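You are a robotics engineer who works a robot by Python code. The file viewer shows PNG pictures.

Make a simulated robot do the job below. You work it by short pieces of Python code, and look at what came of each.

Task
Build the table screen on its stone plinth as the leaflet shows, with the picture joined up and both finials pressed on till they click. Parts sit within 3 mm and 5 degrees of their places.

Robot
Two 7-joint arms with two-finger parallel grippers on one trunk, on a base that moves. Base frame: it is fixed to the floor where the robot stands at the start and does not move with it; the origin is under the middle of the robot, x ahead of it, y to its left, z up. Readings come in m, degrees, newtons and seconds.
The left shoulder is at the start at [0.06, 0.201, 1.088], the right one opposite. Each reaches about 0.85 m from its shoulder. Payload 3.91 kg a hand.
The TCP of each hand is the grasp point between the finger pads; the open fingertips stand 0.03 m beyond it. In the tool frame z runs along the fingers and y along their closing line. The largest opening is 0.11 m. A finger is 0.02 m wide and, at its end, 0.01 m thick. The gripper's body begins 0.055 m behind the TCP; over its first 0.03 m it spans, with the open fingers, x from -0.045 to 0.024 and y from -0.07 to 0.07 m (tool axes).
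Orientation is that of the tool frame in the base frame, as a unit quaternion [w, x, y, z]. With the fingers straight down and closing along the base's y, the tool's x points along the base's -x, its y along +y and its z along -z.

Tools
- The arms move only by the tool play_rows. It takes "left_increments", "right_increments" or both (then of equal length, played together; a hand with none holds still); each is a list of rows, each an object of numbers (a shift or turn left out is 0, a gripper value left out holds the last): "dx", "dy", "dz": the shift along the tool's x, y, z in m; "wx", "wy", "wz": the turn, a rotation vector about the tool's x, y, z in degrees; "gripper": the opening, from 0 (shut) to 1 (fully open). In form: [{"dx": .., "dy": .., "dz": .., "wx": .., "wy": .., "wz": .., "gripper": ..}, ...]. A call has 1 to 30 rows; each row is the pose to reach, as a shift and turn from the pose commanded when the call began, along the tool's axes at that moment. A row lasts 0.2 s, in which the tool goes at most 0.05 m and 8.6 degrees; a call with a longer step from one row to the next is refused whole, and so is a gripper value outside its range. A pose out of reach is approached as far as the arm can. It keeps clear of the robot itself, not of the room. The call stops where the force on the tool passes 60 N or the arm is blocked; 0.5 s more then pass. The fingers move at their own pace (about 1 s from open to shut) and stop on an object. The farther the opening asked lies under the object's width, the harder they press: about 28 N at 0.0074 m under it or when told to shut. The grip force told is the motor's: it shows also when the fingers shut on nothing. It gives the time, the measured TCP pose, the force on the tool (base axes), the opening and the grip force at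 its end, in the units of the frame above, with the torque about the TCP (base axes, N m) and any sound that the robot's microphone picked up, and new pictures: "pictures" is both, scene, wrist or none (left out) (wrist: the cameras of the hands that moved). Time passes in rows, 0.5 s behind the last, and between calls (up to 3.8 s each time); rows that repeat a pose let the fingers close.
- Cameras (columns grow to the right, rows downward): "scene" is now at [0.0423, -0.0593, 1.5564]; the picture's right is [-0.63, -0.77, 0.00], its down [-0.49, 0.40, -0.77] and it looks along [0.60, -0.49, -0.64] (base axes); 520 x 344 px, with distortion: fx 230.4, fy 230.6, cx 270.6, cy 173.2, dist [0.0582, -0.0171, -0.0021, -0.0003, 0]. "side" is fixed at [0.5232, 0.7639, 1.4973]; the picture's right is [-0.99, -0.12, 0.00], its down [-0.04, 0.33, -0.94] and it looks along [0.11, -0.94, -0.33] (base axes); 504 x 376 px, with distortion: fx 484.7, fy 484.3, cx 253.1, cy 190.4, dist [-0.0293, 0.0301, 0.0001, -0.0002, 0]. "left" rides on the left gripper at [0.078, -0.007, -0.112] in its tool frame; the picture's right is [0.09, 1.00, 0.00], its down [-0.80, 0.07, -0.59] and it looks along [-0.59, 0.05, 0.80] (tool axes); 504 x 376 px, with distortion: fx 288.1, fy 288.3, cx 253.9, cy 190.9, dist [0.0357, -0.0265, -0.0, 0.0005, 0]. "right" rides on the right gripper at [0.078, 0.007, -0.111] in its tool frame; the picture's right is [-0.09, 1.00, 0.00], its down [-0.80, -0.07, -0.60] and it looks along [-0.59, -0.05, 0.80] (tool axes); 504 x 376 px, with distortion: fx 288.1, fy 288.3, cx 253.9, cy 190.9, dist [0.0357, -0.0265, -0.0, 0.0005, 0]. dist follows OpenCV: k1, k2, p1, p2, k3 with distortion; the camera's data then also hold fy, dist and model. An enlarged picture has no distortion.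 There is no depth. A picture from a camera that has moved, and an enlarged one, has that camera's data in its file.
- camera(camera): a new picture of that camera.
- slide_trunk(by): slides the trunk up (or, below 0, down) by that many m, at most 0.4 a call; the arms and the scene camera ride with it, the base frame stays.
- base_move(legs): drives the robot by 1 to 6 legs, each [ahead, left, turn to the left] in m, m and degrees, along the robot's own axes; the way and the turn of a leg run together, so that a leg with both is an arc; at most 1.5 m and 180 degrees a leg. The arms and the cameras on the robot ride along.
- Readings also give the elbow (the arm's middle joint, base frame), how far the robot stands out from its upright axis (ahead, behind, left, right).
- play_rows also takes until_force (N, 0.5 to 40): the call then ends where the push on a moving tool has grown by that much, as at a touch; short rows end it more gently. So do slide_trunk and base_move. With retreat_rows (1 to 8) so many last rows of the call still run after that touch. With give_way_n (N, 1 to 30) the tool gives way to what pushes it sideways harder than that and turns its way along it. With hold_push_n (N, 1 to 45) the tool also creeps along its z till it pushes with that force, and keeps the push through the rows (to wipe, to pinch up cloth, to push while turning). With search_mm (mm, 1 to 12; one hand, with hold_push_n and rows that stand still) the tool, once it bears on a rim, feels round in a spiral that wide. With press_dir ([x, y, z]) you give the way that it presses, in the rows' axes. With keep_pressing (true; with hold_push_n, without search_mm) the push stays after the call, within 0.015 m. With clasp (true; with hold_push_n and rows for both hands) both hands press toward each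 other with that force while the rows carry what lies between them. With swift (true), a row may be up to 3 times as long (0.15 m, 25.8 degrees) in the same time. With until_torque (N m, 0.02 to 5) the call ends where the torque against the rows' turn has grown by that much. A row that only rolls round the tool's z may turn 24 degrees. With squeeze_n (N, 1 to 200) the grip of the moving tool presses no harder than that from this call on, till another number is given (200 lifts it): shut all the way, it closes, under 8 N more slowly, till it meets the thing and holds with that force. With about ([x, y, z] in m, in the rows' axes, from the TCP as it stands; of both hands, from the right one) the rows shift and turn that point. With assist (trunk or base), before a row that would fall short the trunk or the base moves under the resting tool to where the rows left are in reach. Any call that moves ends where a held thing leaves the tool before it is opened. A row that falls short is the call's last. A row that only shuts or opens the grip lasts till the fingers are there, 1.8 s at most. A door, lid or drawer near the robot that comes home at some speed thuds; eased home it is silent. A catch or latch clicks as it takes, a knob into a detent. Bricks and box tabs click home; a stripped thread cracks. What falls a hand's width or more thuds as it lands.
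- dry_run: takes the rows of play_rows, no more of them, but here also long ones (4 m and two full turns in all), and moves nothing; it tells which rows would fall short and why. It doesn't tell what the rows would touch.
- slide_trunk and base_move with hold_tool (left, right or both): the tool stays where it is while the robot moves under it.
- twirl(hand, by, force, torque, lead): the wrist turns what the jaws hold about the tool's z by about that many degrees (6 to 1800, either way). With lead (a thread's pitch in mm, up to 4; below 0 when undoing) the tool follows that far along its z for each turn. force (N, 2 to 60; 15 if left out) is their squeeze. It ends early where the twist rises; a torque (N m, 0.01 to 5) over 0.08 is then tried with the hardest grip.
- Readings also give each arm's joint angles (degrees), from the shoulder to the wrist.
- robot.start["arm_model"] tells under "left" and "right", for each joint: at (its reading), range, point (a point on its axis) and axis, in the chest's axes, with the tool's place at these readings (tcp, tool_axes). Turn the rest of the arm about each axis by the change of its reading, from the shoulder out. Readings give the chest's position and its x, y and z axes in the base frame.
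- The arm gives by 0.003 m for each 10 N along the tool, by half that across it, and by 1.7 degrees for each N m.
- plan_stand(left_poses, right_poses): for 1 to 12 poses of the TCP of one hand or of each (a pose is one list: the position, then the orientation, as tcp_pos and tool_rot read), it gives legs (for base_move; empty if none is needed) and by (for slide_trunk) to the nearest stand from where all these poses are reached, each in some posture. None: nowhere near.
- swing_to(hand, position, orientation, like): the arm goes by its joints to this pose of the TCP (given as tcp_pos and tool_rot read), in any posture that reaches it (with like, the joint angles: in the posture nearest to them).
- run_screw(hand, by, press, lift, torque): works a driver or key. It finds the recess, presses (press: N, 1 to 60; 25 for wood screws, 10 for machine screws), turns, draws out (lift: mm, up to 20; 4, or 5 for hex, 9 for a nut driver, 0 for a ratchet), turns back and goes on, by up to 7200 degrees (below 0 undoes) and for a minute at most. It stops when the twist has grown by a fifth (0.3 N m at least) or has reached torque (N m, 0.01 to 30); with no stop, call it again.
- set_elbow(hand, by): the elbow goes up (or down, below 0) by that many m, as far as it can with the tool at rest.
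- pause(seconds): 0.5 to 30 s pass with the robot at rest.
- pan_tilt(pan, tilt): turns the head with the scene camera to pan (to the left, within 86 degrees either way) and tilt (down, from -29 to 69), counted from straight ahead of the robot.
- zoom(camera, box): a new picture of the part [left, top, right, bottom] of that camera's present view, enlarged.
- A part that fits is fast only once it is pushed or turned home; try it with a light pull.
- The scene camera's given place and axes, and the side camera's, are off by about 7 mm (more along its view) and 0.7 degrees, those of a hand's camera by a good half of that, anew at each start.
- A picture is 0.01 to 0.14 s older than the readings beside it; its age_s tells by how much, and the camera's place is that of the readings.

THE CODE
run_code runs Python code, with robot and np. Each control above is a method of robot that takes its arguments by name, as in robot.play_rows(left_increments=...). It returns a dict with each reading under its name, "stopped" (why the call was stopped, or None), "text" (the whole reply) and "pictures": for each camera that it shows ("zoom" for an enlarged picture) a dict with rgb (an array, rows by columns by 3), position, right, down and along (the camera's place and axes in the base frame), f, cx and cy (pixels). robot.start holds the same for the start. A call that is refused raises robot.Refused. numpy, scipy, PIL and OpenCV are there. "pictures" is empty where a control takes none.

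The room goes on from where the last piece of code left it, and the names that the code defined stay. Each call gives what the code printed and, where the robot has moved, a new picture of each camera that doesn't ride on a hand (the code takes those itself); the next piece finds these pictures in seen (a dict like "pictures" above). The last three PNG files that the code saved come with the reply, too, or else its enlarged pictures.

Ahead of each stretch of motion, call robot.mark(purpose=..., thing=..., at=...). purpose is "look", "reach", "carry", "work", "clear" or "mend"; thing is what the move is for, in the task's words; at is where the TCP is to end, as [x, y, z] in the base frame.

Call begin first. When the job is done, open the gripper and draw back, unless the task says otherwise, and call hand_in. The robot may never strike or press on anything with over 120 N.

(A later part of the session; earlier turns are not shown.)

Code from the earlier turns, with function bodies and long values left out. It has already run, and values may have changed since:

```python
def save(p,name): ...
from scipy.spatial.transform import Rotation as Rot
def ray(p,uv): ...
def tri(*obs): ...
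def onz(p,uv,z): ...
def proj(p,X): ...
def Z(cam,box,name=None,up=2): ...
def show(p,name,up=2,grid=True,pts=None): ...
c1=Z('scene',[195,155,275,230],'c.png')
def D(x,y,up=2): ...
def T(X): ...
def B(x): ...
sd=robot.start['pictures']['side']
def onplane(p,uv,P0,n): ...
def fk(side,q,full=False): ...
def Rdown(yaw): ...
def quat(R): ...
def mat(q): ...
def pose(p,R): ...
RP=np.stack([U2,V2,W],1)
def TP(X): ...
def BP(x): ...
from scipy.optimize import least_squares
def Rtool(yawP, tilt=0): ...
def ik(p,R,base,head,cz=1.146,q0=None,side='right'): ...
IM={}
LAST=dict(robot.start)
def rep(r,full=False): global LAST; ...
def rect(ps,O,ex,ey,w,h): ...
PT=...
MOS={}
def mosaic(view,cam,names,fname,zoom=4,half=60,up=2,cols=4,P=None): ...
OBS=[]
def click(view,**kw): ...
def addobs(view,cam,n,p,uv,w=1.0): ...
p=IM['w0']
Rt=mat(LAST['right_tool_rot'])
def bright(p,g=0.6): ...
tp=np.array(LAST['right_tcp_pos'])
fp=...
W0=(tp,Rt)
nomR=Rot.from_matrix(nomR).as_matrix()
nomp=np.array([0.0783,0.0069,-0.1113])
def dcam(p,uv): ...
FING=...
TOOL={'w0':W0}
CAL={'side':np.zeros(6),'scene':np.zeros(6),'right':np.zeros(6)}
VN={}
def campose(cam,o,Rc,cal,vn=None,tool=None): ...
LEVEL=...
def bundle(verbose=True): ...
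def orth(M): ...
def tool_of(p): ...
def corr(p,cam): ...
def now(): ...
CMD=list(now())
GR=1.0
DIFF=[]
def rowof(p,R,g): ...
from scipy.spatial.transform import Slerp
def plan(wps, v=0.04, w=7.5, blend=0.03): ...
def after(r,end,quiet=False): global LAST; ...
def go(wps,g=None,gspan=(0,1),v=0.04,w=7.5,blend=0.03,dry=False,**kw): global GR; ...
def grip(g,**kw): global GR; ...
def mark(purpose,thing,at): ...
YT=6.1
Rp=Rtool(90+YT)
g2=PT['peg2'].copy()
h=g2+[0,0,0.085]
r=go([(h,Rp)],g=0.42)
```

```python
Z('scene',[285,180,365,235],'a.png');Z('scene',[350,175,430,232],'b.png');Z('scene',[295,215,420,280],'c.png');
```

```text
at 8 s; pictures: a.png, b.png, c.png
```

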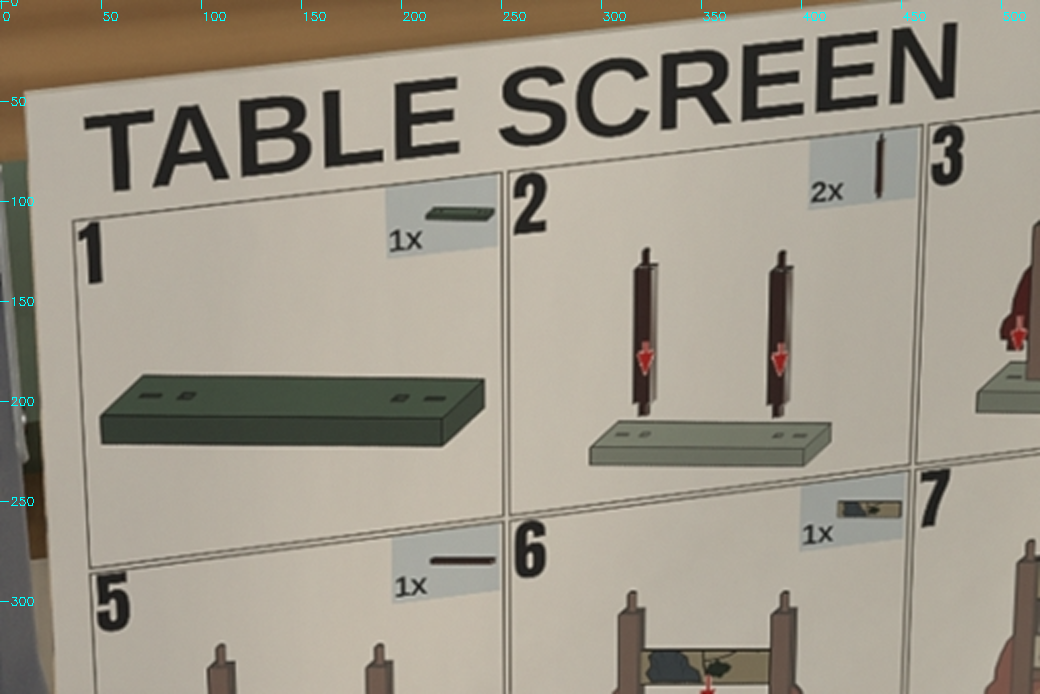

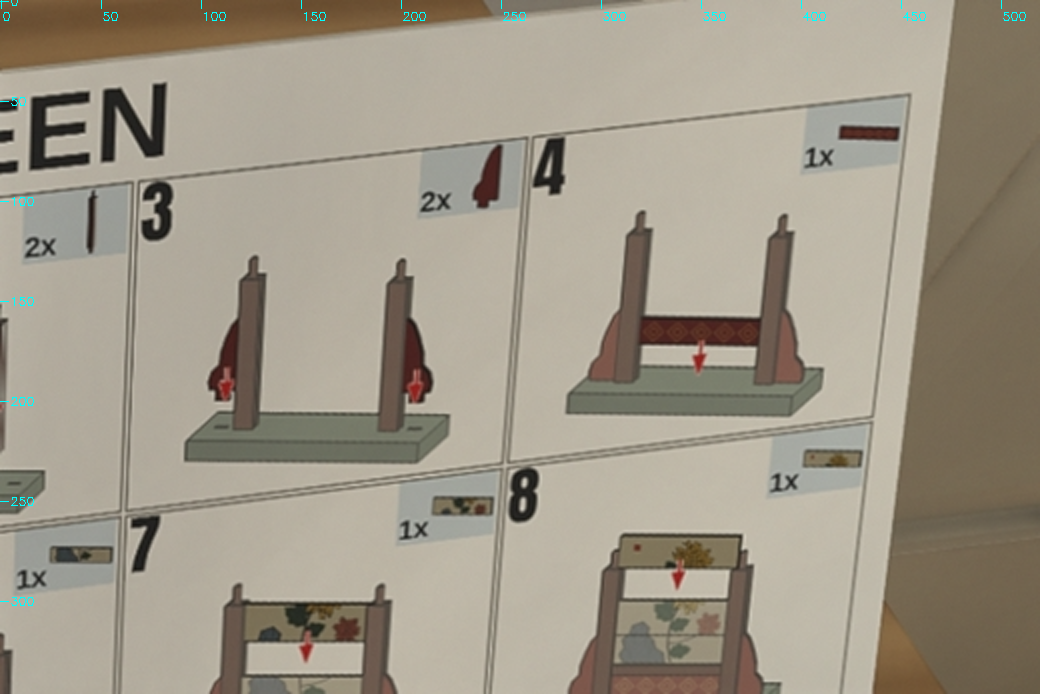

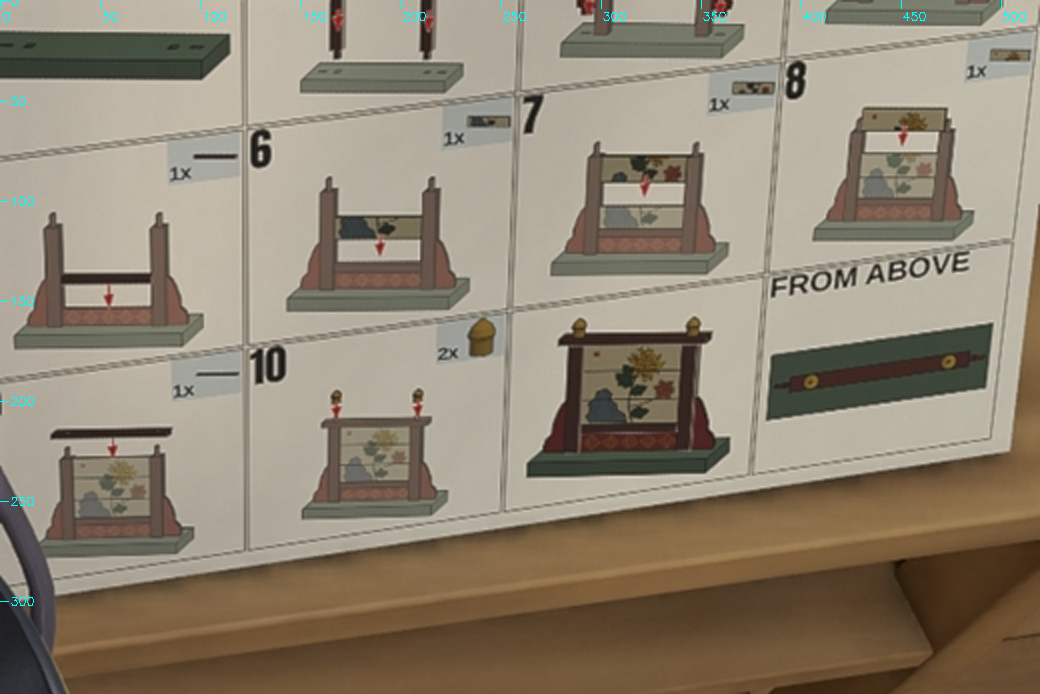

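```python
mosaic('w1','right',['holeB','fin1','fin2','tray_fl','tray_bl','apronTL','apronTR','topTR','topTL','botTR','botTL','midTR','midTL','peg1','peg2','holeF'],'a.png')
TOOL['w1']=now()
show(MOS['w1']['full'],'b.png')
tp,Rt=now()
def fingers(gap=None):
    tp,Rt=now();g=(gap or LAST['right_finger_gap'])/2
    return [tp+Rt@np.array([x,s*g,.03]) for s in(-1,1) for x in(.01,-.01)]
def ZP(cam,X,zoom=6,name=None,pts=None,g=0.8):
    full=corr(robot.camera(camera=cam)['pictures'][cam],cam);H,Wd=full['rgb'].shape[:2]
    u,v=proj(full,X)[0];w=Wd/zoom;h=H/zoom;l=min(max(u-w/2,0),Wd-w);t=min(max(v-h/2,0),H-h)
    p=Z(cam,[l,t,l+w,t+h]);pc=corr(p,cam);pc['raw']=p
    if name: show(bright(pc,g),name,pts=pts)
    return pc
IM['s_f1']=ZP('side',tp+[0,0,-0.04],8,'c.png',pts=fingers()+[PT['peg1'],PT['peg2']])
```

```text
at 8 s; pictures: a.png, b.png, c.png
```

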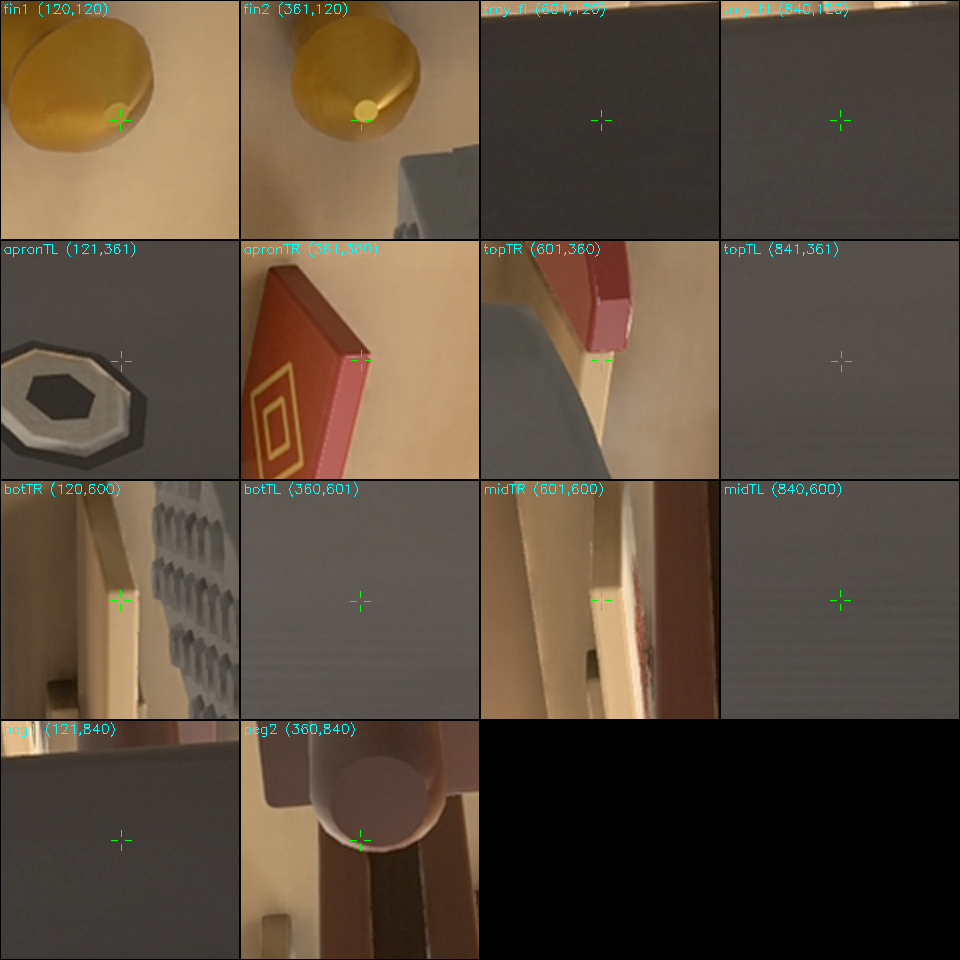

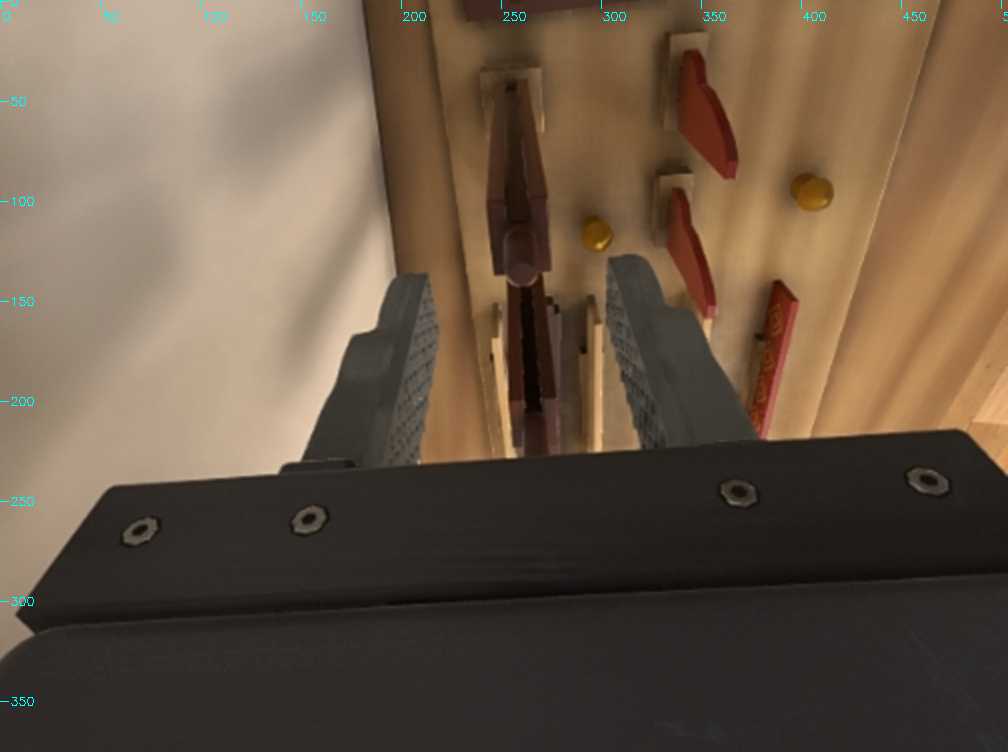

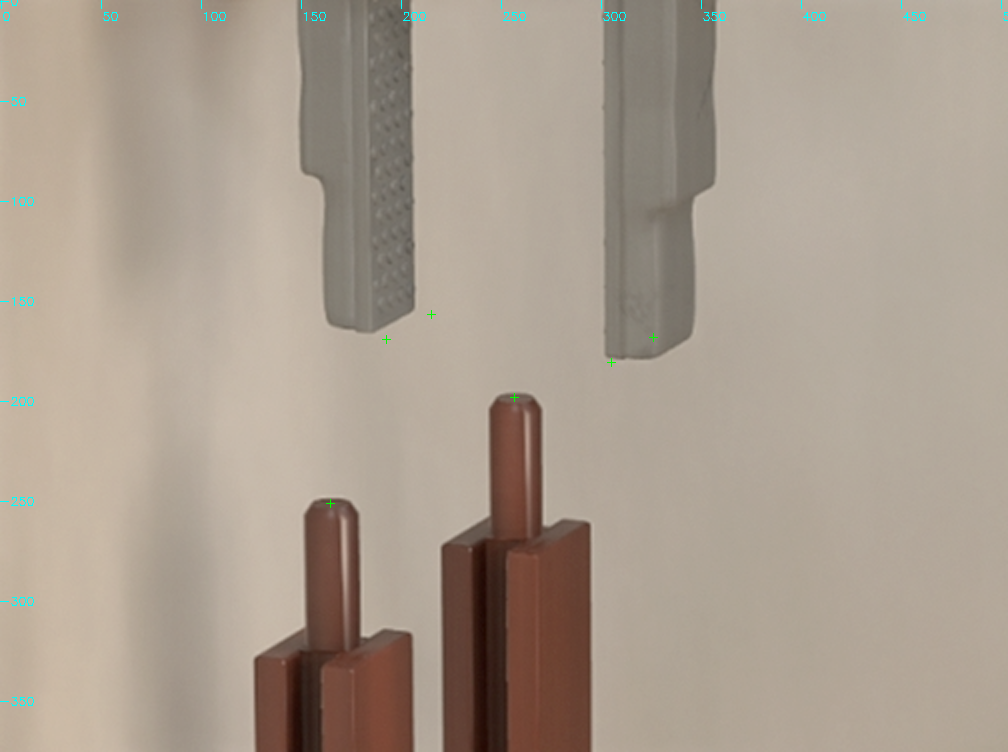

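```python
click('w1',fin1=(117,114),fin2=(366,111),apronTR=(357,356),botTR=(123,593),midTR=(606,590),peg2=(379,799))
FING=[(d,(np.sign(X[0]),np.sign(X[1]),0.1101)) for d,X in FING]
SF=[]
def addsf(view,pc,lst,gap=None):
    for (sx,sy),xy in lst.items(): SF.append((view,dcam(pc['raw'],D(*xy)),(sx,sy,gap or LAST['right_finger_gap'])))
addsf('w1',IM['s_f1'],{(-1,-1):(372,333),(1,-1):(414,310),(-1,1):(605,358)},gap=0.046)
FP=np.array([0.0008,0.,0.])
def fpt(k,fp): return np.array([k[0]*(0.01+fp[2]),k[1]*(k[2]/2+fp[0]),0.03+fp[1]])
SIDE0=(np.array(sd['position']),orth(np.stack([sd['right'],sd['down'],sd['along']],1)))
def bundle(verbose=True):
    names=sorted({o['n'] for o in OBS});views=sorted({o['view'] for o in OBS if o['cam']!='side'}|{s[0] for s in SF});cams=['side','scene','right']
    x0=np.r_[np.concatenate([CAL[c] for c in cams]),np.concatenate([VN.get(v,np.zeros(6)) for v in views]),np.concatenate([PT[n] for n in names]),FP]
    def un(x):
        return {c:x[6*i:6*i+6] for i,c in enumerate(cams)},{v:x[18+6*i:24+6*i] for i,v in enumerate(views)},{n:x[18+6*len(views)+3*i:][:3] for i,n in enumerate(names)}
    P0={n:PT[n].copy() for n in names}
    def f(x):
        C,Vn,P=un(x);fp=x[-3:];res=[];cache={}
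        for ob in OBS:
            if ob['view'] not in cache: cache[ob['view']]=campose(ob['cam'],ob['o'],ob['Rc'],C[ob['cam']],Vn.get(ob['view']),TOOL.get(ob['view']))
            o,Rc=cache[ob['view']];c=Rc.T@(P[ob['n']]-o)
            res+=list((c[:2]-ob['dc'][:2]/ob['dc'][2]*c[2])/(0.00015+0.00015*c[2])*ob['w']*(0.5 if ob['n'].startswith('tray') else 1))
        o,Rc=campose('right',None,None,C['right'],None,(np.zeros(3),np.eye(3)))
        for d,k in FING:
            c=Rc.T@(fpt(k,fp)-o);res+=list((c[:2]-d[:2]/d[2]*c[2])/0.0002)
        o,Rc=campose('side',*SIDE0,C['side'])
        for v,d,k in SF:
            tp,Rt=TOOL[v];c=Rc.T@(tp+Vn[v][:3]+Rt@fpt(k,fp)-o);res+=list((c[:2]-d[:2]/d[2]*c[2])/0.0004)
        for c in cams: res+=list(C[c]/(np.array([.004,.004,.006,.007,.007,.007])*(0.6 if c=='right' else 1)))
        for v in views: res+=list(Vn[v]/(np.array([.0005]*3+[.0015]*3) if v in TOOL else np.array([.001]*3+[.002]*3)))
        for L in LEVEL:
            L=[n for n in L if n in P];z=np.array([P[n][2] for n in L]);res+=list((z-z.mean())/0.0002) if len(L)>1 else []
        for n in names: res+=list((P[n]-P0[n])/0.2)
        res+=list(fp/np.array([.001,.0005,.0005]))
        return np.array(res)
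    s=least_squares(f,x0,x_scale=0.001,loss='soft_l1',f_scale=2.0,max_nfev=15)
    C,Vn,P=un(s.x);CAL.update(C);VN.update(Vn);PT.update(P);FP[:]=s.x[-3:]
    e=s.fun[:2*len(OBS)].reshape(-1,2)
    if verbose:
        print('rms',np.sqrt((e**2).mean()),'fing',s.fun[2*len(OBS):][:2*len(FING)+2*len(SF)].round(1),FP)
        for ob,ee in zip(OBS,e):
            if np.abs(ee).max()>2.2: print('  out',ob['view'],ob['n'],ee.round(1))
        for c in cams: print(c,(C[c][:3]*1000).round(1),np.degrees(C[c][3:]).round(2))
        for v in views: print(v,(Vn[v][:3]*1000).round(1),np.degrees(Vn[v][3:]).round(2))
bundle()
for n in PT: print(n,'T',T(PT[n]),'P',TP(PT[n]))
IM['wp']=ZP('right',PT['peg2']+[0,0,-0.07],2.5,'a.png',pts=[PT['peg2'],PT['peg2']-[0,0,.027],PT['peg2']-[0,0,.233]],g=0.6)
```

```text
rms 0.6240896104013204 fing [ 0.6 -0.1 -0.4 -0.1 -0.  -0.1  0.2  0.2 -0.5  0.1  0.2 -0.1 -0.5 -0.2] [ 0.0007  0.0001 -0.0003]
  out c0 botTL [-0.2  3. ]
  out c0 botTR [-0.1 -2.4]
side [-0.7  2.6  0.8] [-0.1   0.12 -0.05]
scene [-7.3 -6.3 -6. ] [-0.33  0.07 -0.57]
right [-3.4  2.1  3.4] [0.02 0.01 0.27]
c0 [ 0.4 -0.1 -0.1] [0.01 0.04 0.05]
c1 [-0.1  0.2  0.4] [-0.02 -0.   -0.03]
w0 [-0.2 -0.3 -0.5] [-0.    0.02 -0.07]
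w1 [0.1 0.2 0.5] [ 0.01 -0.01  0.07]
holeB T [ 0.8681 -0.457   0.88  ] P [ 0.9098 -0.3669  0.88  ]
holeF T [ 0.6674 -0.4607  0.88  ] P [ 0.7105 -0.3909  0.88  ]
fin1 T [ 0.6753 -0.3262  0.8994] P [ 0.7048 -0.2563  0.8994]
fin2 T [ 0.8213 -0.3092  0.8995] P [ 0.8484 -0.2246  0.8995]
tray_fl T [ 0.6172 -0.0477  0.8665] P [0.6189 0.0149 0.8665]
tray_bl T [ 0.917  -0.0462  0.8664] P [0.917  0.0467 0.8664]
tray_br T [ 0.9189 -0.5065  0.8665] P [ 0.9654 -0.4111  0.8665]
tray_fr T [ 0.6203 -0.5072  0.8665] P [ 0.6684 -0.4419  0.8665]
apronTL T [ 0.6789 -0.0689  0.903 ] P [0.6824 0.0001 0.903 ]
apronTR T [ 0.6798 -0.2549  0.9029] P [ 0.7021 -0.1849  0.9029]
topTL T [ 0.7452 -0.0685  0.9175] P [0.7483 0.0072 0.9175]
topTR T [ 0.7457 -0.2547  0.9174] P [ 0.7676 -0.178   0.9174]
botTL T [ 0.8227 -0.0683  0.9134] P [0.8254 0.0152 0.9134]
botTR T [ 0.8231 -0.2546  0.9133] P [ 0.8446 -0.1701  0.9133]
midTL T [ 0.8975 -0.0678  0.9213] P [0.8998 0.0233 0.9213]
midTR T [ 0.8982 -0.2543  0.9214] P [ 0.9193 -0.1622  0.9214]
peg1 T [ 0.8734 -0.3209  1.1217] P [ 0.9014 -0.231   1.1217]
peg2 T [ 0.8736 -0.4011  1.1217] P [ 0.9097 -0.3108  1.1217]
pl_bl T [ 0.7949 -0.576   0.8856] P [ 0.849  -0.4927  0.8856]
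pl_fl T [ 0.6953 -0.5652  0.8856] P [ 0.7488 -0.492   0.8856]
pl_br T [ 0.7608 -0.8934  0.8856] P [ 0.8472 -0.8119  0.8856]
m1 T [ 0.7389 -0.6301  0.8856] P [ 0.7988 -0.5522  0.8856]
m2 T [ 0.7177 -0.8285  0.8856] P [ 0.7978 -0.7517  0.8856]
b1 T [ 0.7422 -0.5971  0.8856] P [ 0.7987 -0.5191  0.8856]
b2 T [ 0.7145 -0.8613  0.8856] P [ 0.7979 -0.7847  0.8856]
at 8 s; pictures: a.png
```

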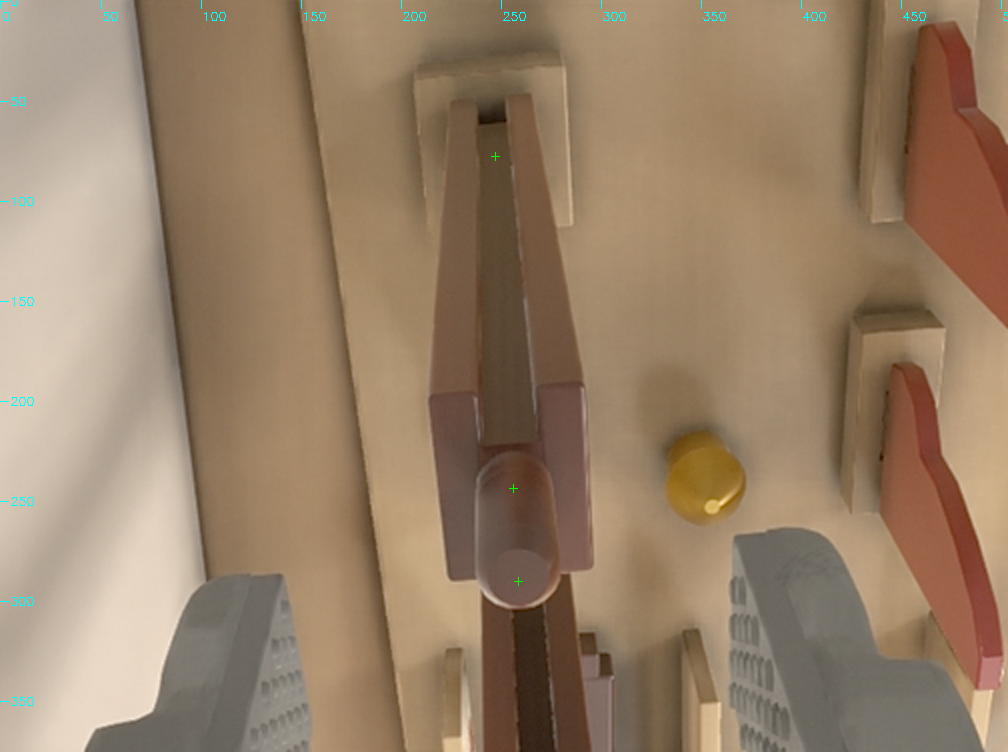

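```python
for xy in [(430,396),(585,383),(593,569),(448,581),(476,392),(537,386),(480,446),(540,442)]: print((T(onz(IM['wp'],D(*xy),1.0945)-PT['peg2'])*1000).round(1))
for xy in [(452,101),(531,94)]: print((T(onz(IM['wp'],D(*xy),0.888)-PT['peg2'])*1000).round(1))
def sync():
    p,R=now();CMD[0]=p;CMD[1]=R
sync()
g2=PT['peg2'].copy();g2[2]=1.08
mark('reach','post',g2)
r=go([(g2,Rp)],g=0.32,v=0.03)
```

```text
[  9.5 -12.9 -27.2]
[ -9.9 -12.9 -27.2]
[ -9.9  12.4 -27.2]
[  9.8  12.5 -27.2]
[  3.7 -13.  -27.2]
[ -4.  -13.  -27.2]
[  3.8  -6.  -27.2]
[ -3.9  -5.8 -27.2]
[   9.4  -12.8 -233.7]
[  -9.6  -12.7 -233.7]
t 9.4 stop: None | P [ 0.9095 -0.3093  1.0822] F(P) [-0.5 -0.   0.1] Tq [-0.03 -0.01 -0.01] gap 0.0347 gf 0.2
   x(P) [ 0.1072 -0.9942  0.0044] z(P) [-0.0003 -0.0045 -1.    ] q [43.4, 29.8, 0.4, 63.8, -15.6, 72.9, -75.6] elb [ 0.626 -0.416  1.376] chest z 1.1433
   extra {"right joints allow a turn about the tool's z of": [280.0, -100.0]}
   cam-based P [ 0.9091 -0.3109  1.0808]  minus aim mm [-0.6 -0.1  0.8] deg [-0.27  0.07 -0.02]
at 9 s; pictures: scene, side
```

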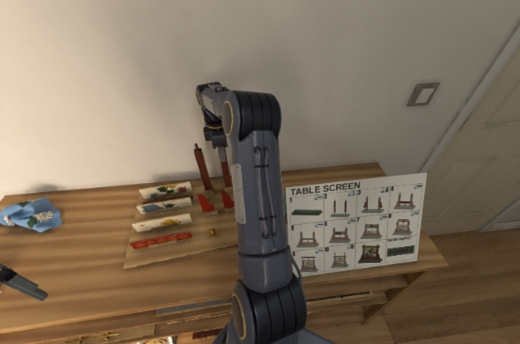

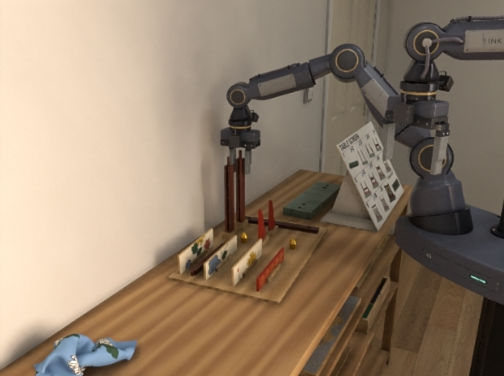

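```python
r=grip(0.0)
mosaic('w2','right',['fin1','fin2','apronTR','topTR'],'a.png');TOOL['w2']=now()
IM['wp2']=ZP('right',PT['peg2']+[0,0,-0.14],2.5,'b.png',pts=[PT['peg2']+B([x,-.013,z]) for x in(-.01,.01) for z in(-.2337,-.12)],g=0.6)
IM['s_f2']=ZP('side',g2+[0,0,0],8,'c.png',pts=fingers()+[PT['peg1'],PT['peg2']])
```

```text
t 10.2 stop: None | P [ 0.9104 -0.3094  1.0802] F(P) [1.3 0.2 0.7] Tq [-0.01 -0.03  0.  ] gap 0.0195 gf 27.9
   x(P) [ 0.1072 -0.9942  0.0044] z(P) [-0.0003 -0.0045 -1.    ] q [43.3, 30.0, 0.4, 63.6, -15.6, 73.0, -75.6] elb [ 0.63  -0.415  1.375] chest z 1.1433
   extra {'left_mean force': [0.13, 0.23, 0.31], 'right_mean force': [0.5, -0.02, 0.08], "right joints allow a turn about the tool's z of": [280.0, -100.0]}
   cam-based P [ 0.9104 -0.3103  1.0807]  minus aim mm [0.7 0.5 0.7] deg [-0.22  0.02  0.06]
at 10 s; pictures: scene, side, a.png, b.png, c.png
```

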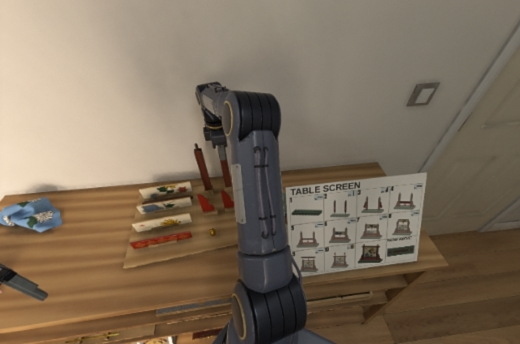

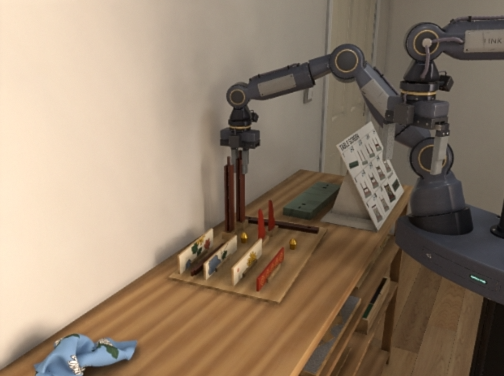

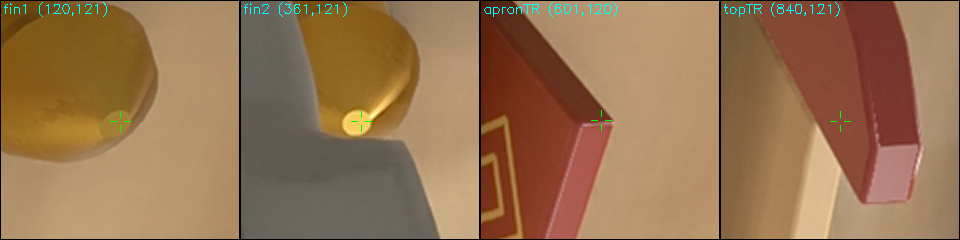

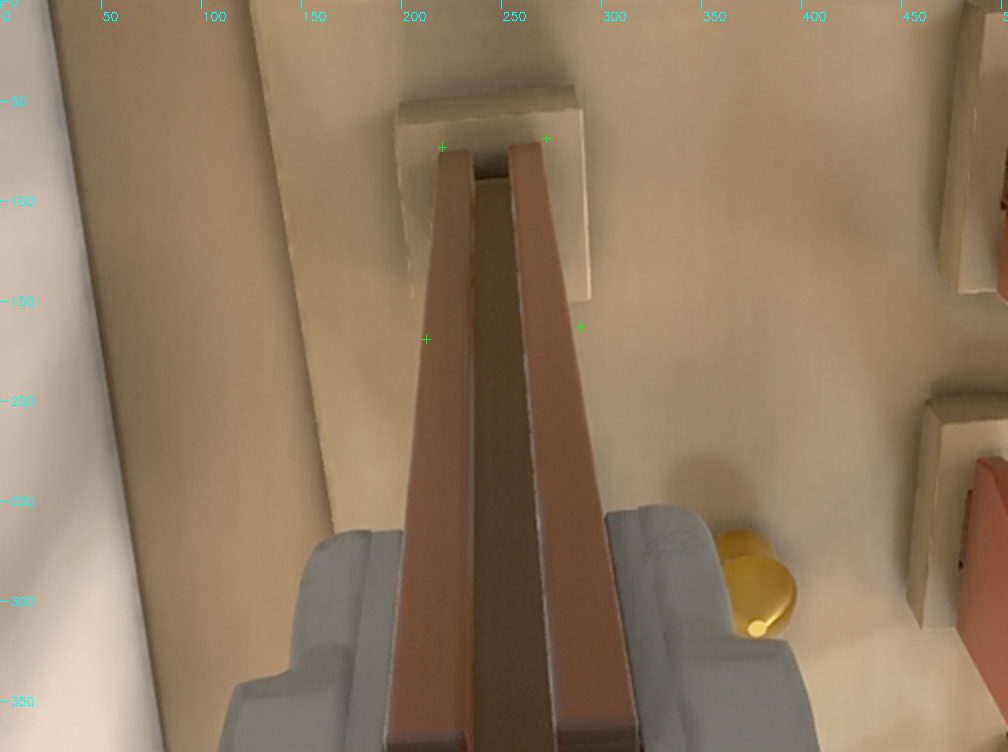

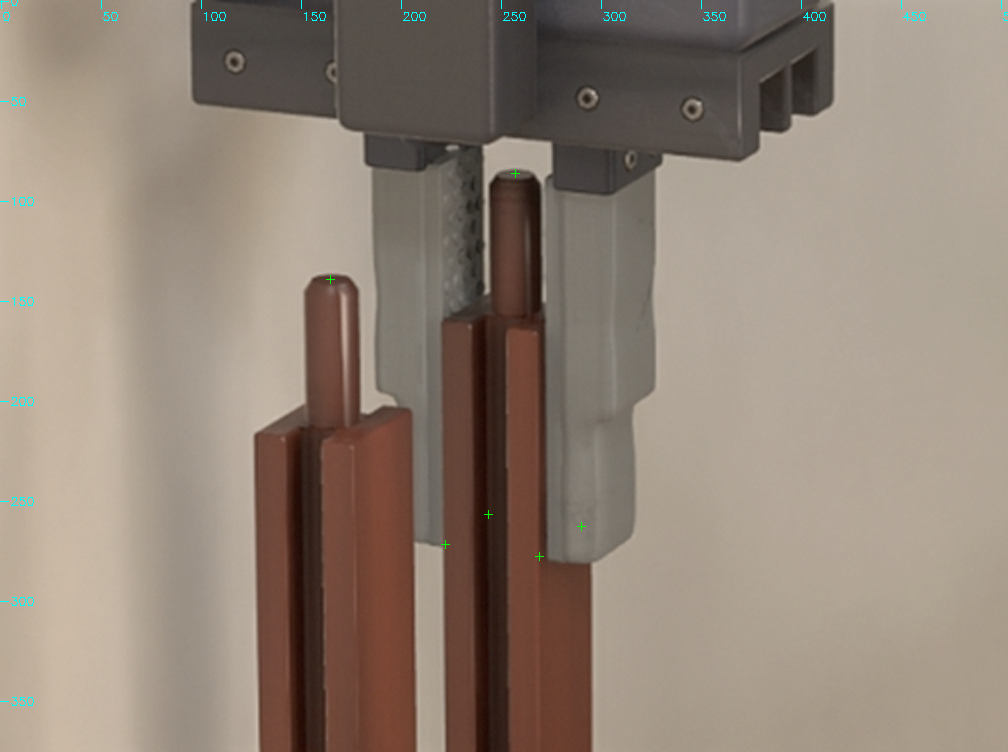

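```python
click('w2',fin1=(116,124),fin2=(357,123),apronTR=(597,123))
addsf('w2',IM['s_f2'],{(-1,1):(547,561)},gap=0.0197)
def filt(k=0.5):
    p,R=now();p=0.5*(p+np.array(LAST['right_tcp_pos']))
    CMD[0]=CMD[0]+k*(p-CMD[0]);CMD[1]=Rot.from_rotvec(k*Rot.from_matrix(R@CMD[1].T).as_rotvec()).as_matrix()@CMD[1]
def Rz(a): return Rot.from_euler('z',a,degrees=True).as_matrix()
YP=-0.25
Rq=Rtool(90+YP)
m2=PT['m2'].copy();m2[2]=1.078
wp=[(CMD[0]+[0,0,0.06],Rp),(m2+[0,0,0.05],Rq)]
go(wp,dry=True)
mark('carry','post',m2)
r=go(wp,v=0.035,blend=0.025)
mosaic('w3','right',['m1','b1','m2','b2','pl_bl','pl_fl','pl_br','holeB','holeF','tray_br','tray_fr'],'a.png');TOOL['w3']=now()
IM['wp3']=ZP('right',PT['m2'],5,'b.png',pts=[PT['m2'],PT['b2']],g=0.6)
IM['s3']=ZP('side',PT['m2']+[0,0,0.03],9,'c.png',pts=[PT['m2']+[0,0,z] for z in(0,.03,.05)])
```

```text
16 rows every row is in reach
t 14.2 stop: None | P [ 0.7962 -0.753   1.1284] F(P) [-0.4 -0.4 -1.1] Tq [-0.01  0.01 -0.04] gap 0.0195 gf 27.9
   x(P) [-0.0003 -1.      0.005 ] z(P) [-0.0034 -0.005  -1.    ] q [94.4, 21.4, -12.0, 61.1, 9.4, 78.3, -134.3] elb [ 0.576 -0.537  1.397] chest z 1.143
   extra {"right joints allow a turn about the tool's z of": [320.0, -40.0]}
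   cam-based P [ 0.7953 -0.7528  1.1299]  minus aim mm [-2.5 -1.   1.9] deg [-0.28  0.02  0.12]
at 14 s; pictures: scene, side, a.png, b.png, c.png
```

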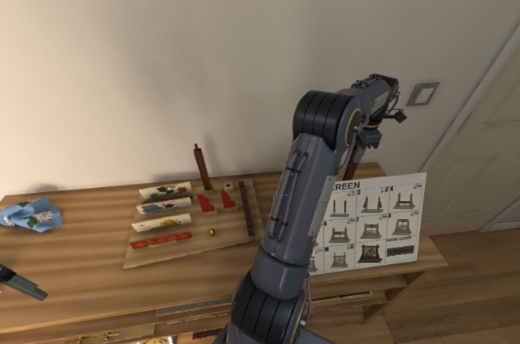

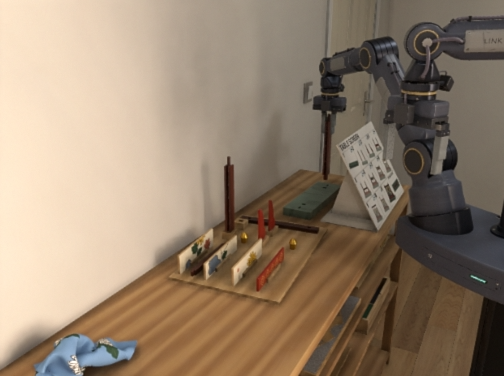

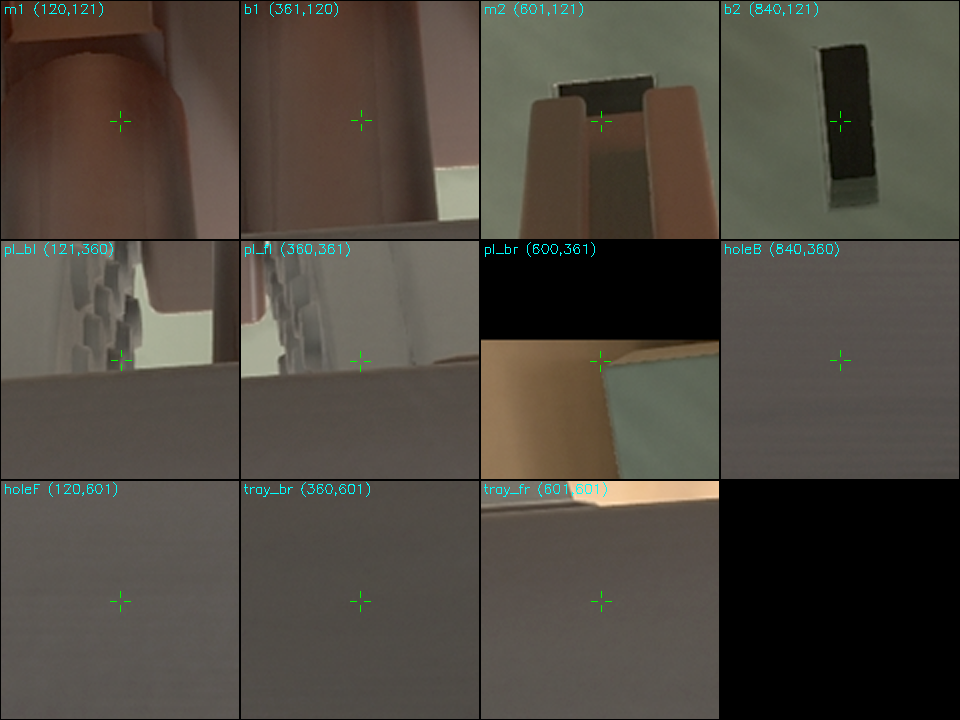

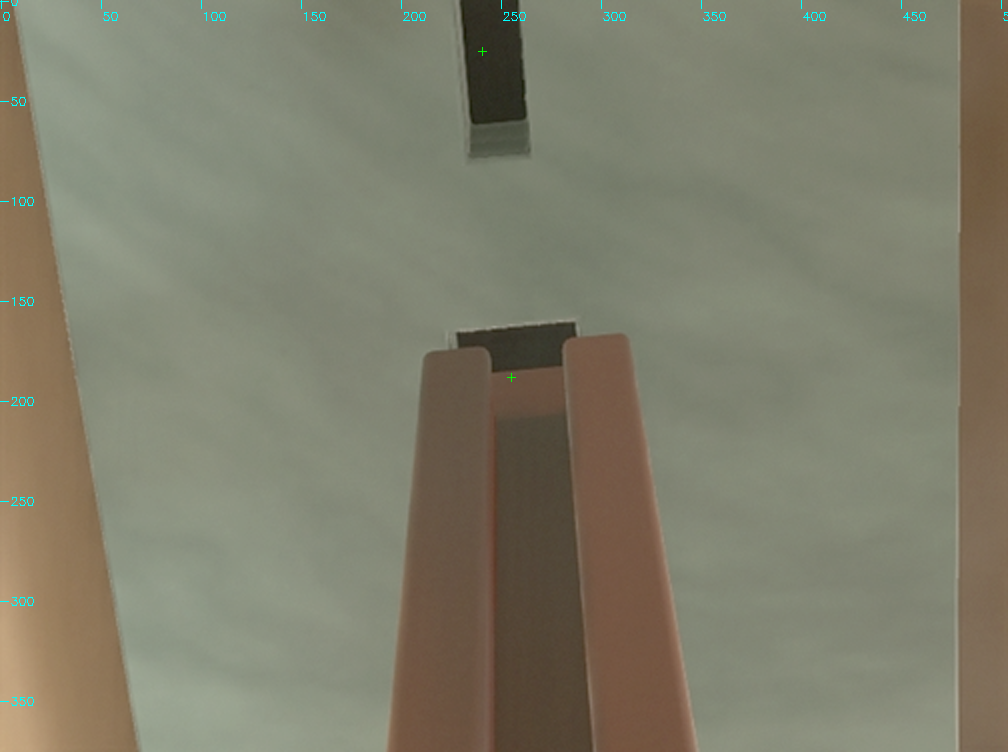

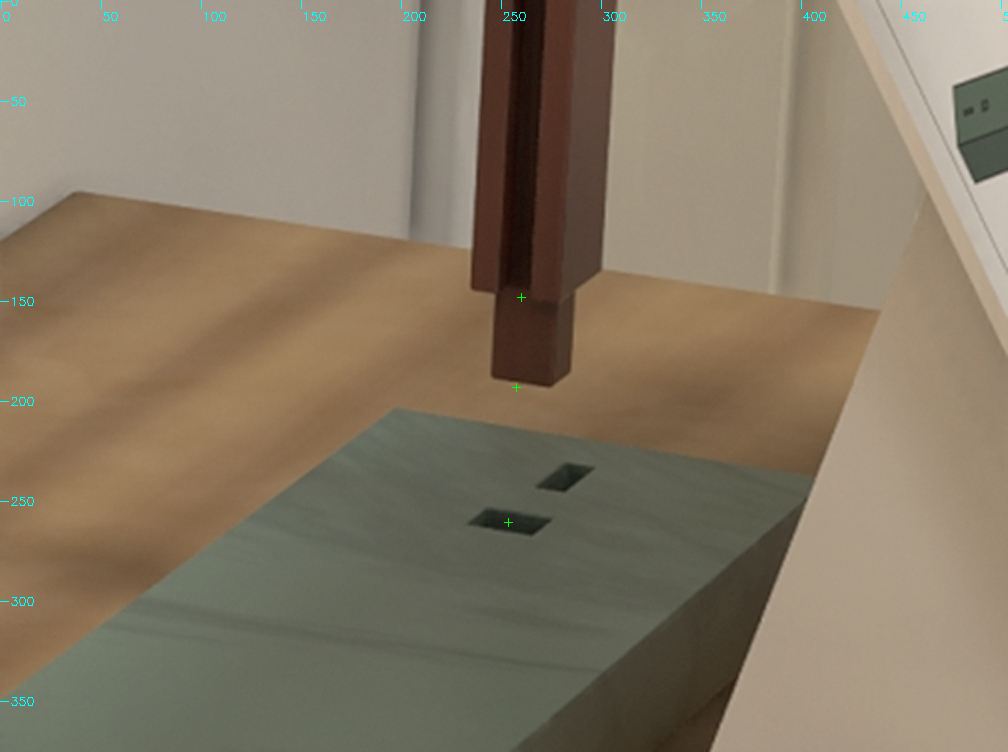

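```python
click('w3',b2=(848,127),pl_br=(601,364))
bundle()
for n in ['m1','m2','b1','b2','pl_bl','pl_fl','pl_br','peg1']: print(n,TP(PT[n]))
def CP(pc,cam,view=None):
    raw=pc['raw'];q=corr(raw,cam)
    if view is not None:
        o,Rc=campose('right',None,None,CAL['right'],VN[view],TOOL[view]);q.update(position=o,right=Rc[:,0],down=Rc[:,1],along=Rc[:,2])
    q['raw']=raw;return q
def fitpart(obs,x0,rot=(0,0,0),Rf=None):
    # obs: (pic, model point in frame Rf, displayed xy)
    Rf=RP if Rf is None else Rf
    def f(x):
        R=Rf@Rot.from_rotvec(x[3:]).as_matrix();res=[]
        for p,X,xy in obs:
            o,d=ray(p,D(*xy));v=Rf@x[:3]+R@np.array(X)-o;e=v-d*(v@d);res+=[e@p['right'],e@p['down']]
        return np.r_[np.array(res)*1000,[x[3+i]*(1e5 if not rot[i] else 1) for i in range(3)]]
    s=least_squares(f,np.r_[x0,0,0,0],x_scale=0.001)
    print('fit',s.x[:3],np.degrees(s.x[3:]).round(2),'res mm',s.fun[:-3].round(1));return s.x
w=CP(IM['wp3'],'right','w3');s=CP(IM['s3'],'side')
for xy in [(454,332),(577,321),(468,158),(530,154)]: print((TP(onz(w,D(*xy),PT['m2'][2])-PT['m2'])*1000).round(1))
for xy in [(467,523),(534,535),(552,518),(486,508)]: print((TP(onz(s,D(*xy),PT['m2'][2])-PT['m2'])*1000).round(1))
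for xy in [(15,0),(141,751),(959,2),(960,750)]: print('edge',(TP(onz(w,D(*xy),PT['m2'][2])-PT['m2'])*1000).round(1))
x=fitpart([(w,[.01,-.013,0],(422,352)),(w,[-.01,-.013,0],(630,333)),(s,[.01,.013,0],(471,289)),(s,[-.01,.013,0],(561,302)),(s,[-.01,-.013,0],(602,270)),
 (s,[.007,.006,-.02],(491,378)),(s,[-.007,.006,-.02],(552,387)),(s,[-.007,-.006,-.02],(571,372)),(w,[0,-.006,-.02],(527,370))],TP(PT['m2']))
print((x[:3]-TP(PT['m2']))*1000)
```

```text
rms 0.6117738269309334 fing [ 0.6 -0.1 -0.4 -0.1  0.  -0.1  0.2  0.2 -0.6  0.3  0.1  0.1 -0.3  0.
 -0.4 -0.6] [ 0.0008  0.0001 -0.0003]
  out c0 botTL [-0.2  3. ]
  out c0 botTR [-0.1 -2.4]
side [-1.7  2.3  0.4] [-0.09  0.15 -0.03]
scene [-7.5 -6.5 -6.3] [-0.32  0.08 -0.54]
right [-3.4  2.   3.2] [-0.02 -0.01  0.27]
c0 [ 0.4 -0.  -0. ] [0.01 0.04 0.05]
c1 [-0.1  0.2  0.4] [-0.03 -0.   -0.03]
w0 [-0.2 -0.2 -0.5] [ 0.01  0.01 -0.09]
w1 [0.3 0.2 0.8] [-0.01 -0.01  0.05]
w2 [-0.3  0.1 -0.2] [0.01 0.01 0.03]
w3 [ 0.1 -0.  -0. ] [-0.   -0.01 -0.01]
m1 [ 0.7987 -0.5518  0.8861]
m2 [ 0.7976 -0.7513  0.8861]
b1 [ 0.7987 -0.5187  0.8861]
b2 [ 0.7971 -0.7839  0.8861]
pl_bl [ 0.849  -0.4926  0.8861]
pl_fl [ 0.7487 -0.4916  0.8861]
pl_br [ 0.8473 -0.8116  0.8861]
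peg1 [ 0.9016 -0.231   1.1221]
[ 6.4 -5.9  0. ]
[-7.6 -5.7  0. ]
[  3.  -23.3   0. ]
[ -3.8 -23.1   0. ]
[7.4 5.1 0. ]
[-7.8  5.5  0. ]
[-7.3 -6.6  0. ]
[ 7.3 -5.9  0. ]
edge [ 49.6 -42.9   0. ]
edge [49.8 38.   0. ]
edge [-50.7 -33.2   0. ]
edge [-50.7  47.4   0. ]
fit [ 0.7951 -0.7533  0.9393] [0. 0. 0.] res mm [ 0.3 -0.1  0.1 -0.3 -0.5  0.4 -0.4  0.7  0.1  0.4 -0.4 -0.7  0.  -0.4
  0.3 -0.6  0.5  0. ]
[-2.4128 -2.0405 53.1466]
at 14 s; pictures: none, as the robot has not moved
```

```python
M2=BP([0.7971,-0.7513,0.8861])
r=go([(CMD[0]+BP([0.0019,0.002,-0.029]),CMD[1])],v=0.015)
def postpts(c): return [c+BP([x,y,0]) for x in(-.01,.01) for y in(-.013,.013)]+[c+BP([x,y,-.02]) for x in(-.007,.007) for y in(-.006,.006)]
w=ZP('right',M2,6,'a.png',pts=postpts(M2+[0,0,.024])+[PT['b2']],g=0.6)
s=ZP('side',M2+[0,0,0.01],14,'b.png',pts=postpts(M2+[0,0,.024]))
```

```text
t 15.3 stop: None | P [ 0.7993 -0.7486  1.1005] F(P) [-0.1 -0.5 -0.8] Tq [-0.01 -0.04 -0.02] gap 0.0195 gf 28.6
   x(P) [-0.0003 -1.     -0.0044] z(P) [ 0.0006  0.0044 -1.    ] q [94.0, 22.7, -11.7, 64.2, 9.9, 74.2, -134.2] elb [ 0.583 -0.537  1.392] chest z 1.143
   extra {"right joints allow a turn about the tool's z of": [330.0, -40.0]}
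   cam-based P [ 0.7985 -0.7503  1.1007]  minus aim mm [-1.2 -0.6  1.7] deg [0.21 0.04 0.04]
at 15 s; pictures: scene, side, a.png, b.png
```

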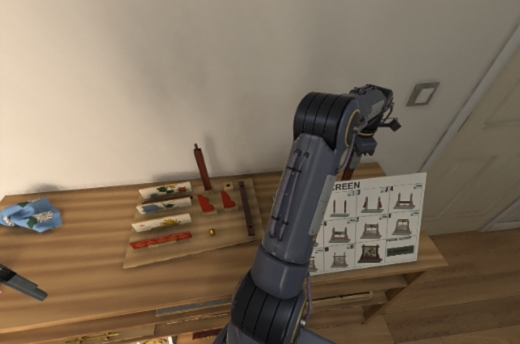

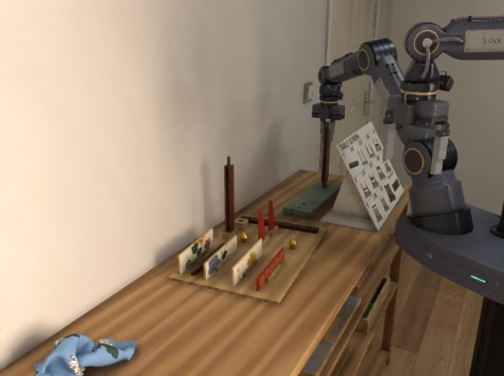

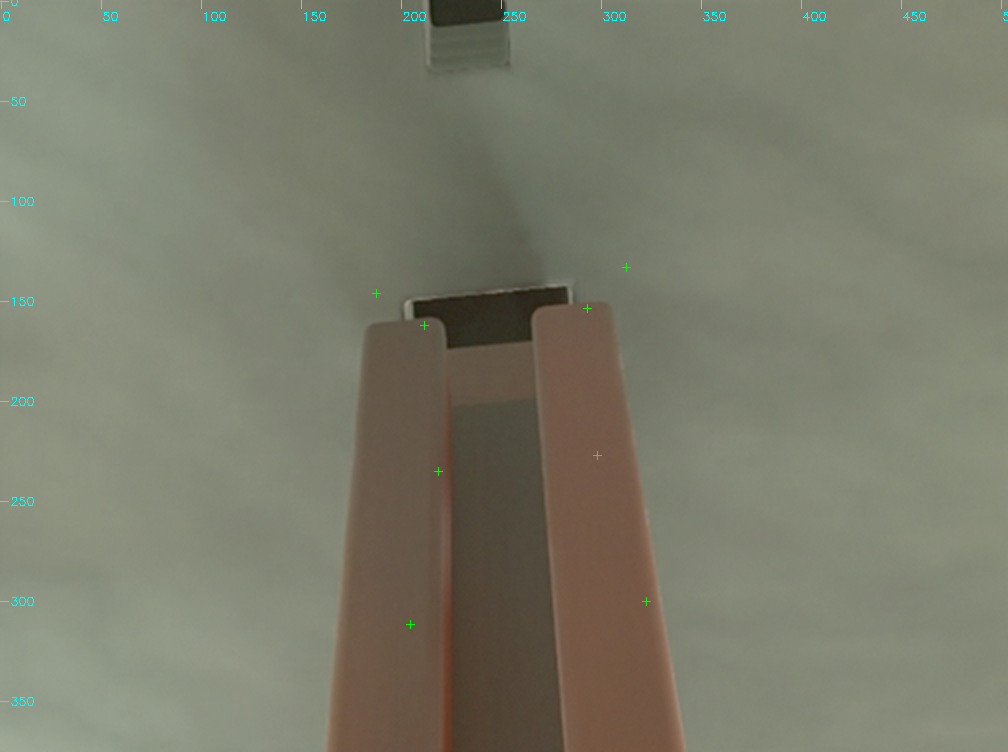

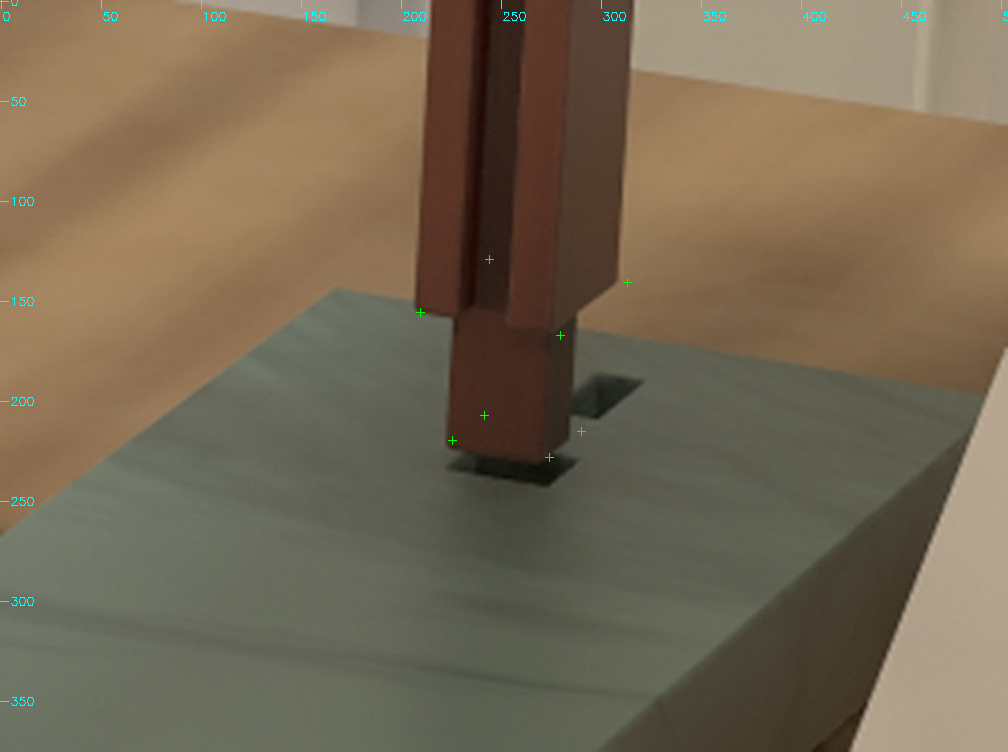

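```python
def anchor(p,refs):
    q=dict(p);dl=np.mean([X-onz(p,D(*xy),X[2]) for X,xy in refs],0);q['position']=p['position']+dl;print('anchor',(TP(dl)*1000).round(1));return q
w2=anchor(w,[(M2+BP([0,-.0058,0]),(490,292)),(M2+BP([0,-.0232,0]),(469,70))])
x=fitpart([(w2,[.01,-.013,0],(364,324)),(w2,[-.01,-.013,0],(611,301)),(s,[.01,.013,0],(415,311)),(s,[-.01,.013,0],(553,330)),(s,[-.01,-.013,0],(617,281)),
 (s,[.007,.005,-.022],(445,448)),(s,[-.007,.005,-.022],(542,463)),(s,[-.007,-.005,-.022],(569,441)),(w2,[0,-.005,-.022],(489,345))],TP(M2))
print((x[:3]-TP(M2))*1000)
```

```text
anchor [-1.3  1.3  0. ]
fit [ 0.7972 -0.7482  0.9116] [-0. -0.  0.] res mm [-0.2 -0.1 -0.  -0.3 -0.4 -0.4 -0.2  0.2  0.3 -0.4  0.1  0.   0.1  0.2
  0.   0.3  0.3  0.4]
[ 0.1025  3.0678 25.4683]
at 15 s; pictures: none, as the robot has not moved
```

```python
r=go([(CMD[0]+BP([-0.0001,-0.0026,-0.0015]),CMD[1])],v=0.003)
w=ZP('right',M2,6,'a.png',g=0.6)
s=ZP('side',M2+[0,0,0.01],14,'b.png')
```

```text
t 16.5 stop: None | P [ 0.8001 -0.7518  1.0977] F(P) [-0.1 -0.1 -1. ] Tq [-0.    0.03  0.  ] gap 0.0195 gf 28.2
   x(P) [-0.0003 -1.     -0.0017] z(P) [ 0.0011  0.0017 -1.    ] q [94.3, 23.2, -11.7, 63.6, 10.0, 74.2, -134.5] elb [ 0.581 -0.538  1.389] chest z 1.143
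   extra {"right joints allow a turn about the tool's z of": [330.0, -40.0]}
   cam-based P [ 0.7975 -0.7518  1.0984]  minus aim mm [-2.1  0.5  0.9] deg [ 0.14 -0.05  0.17]
at 16 s; pictures: scene, side, a.png, b.png
```

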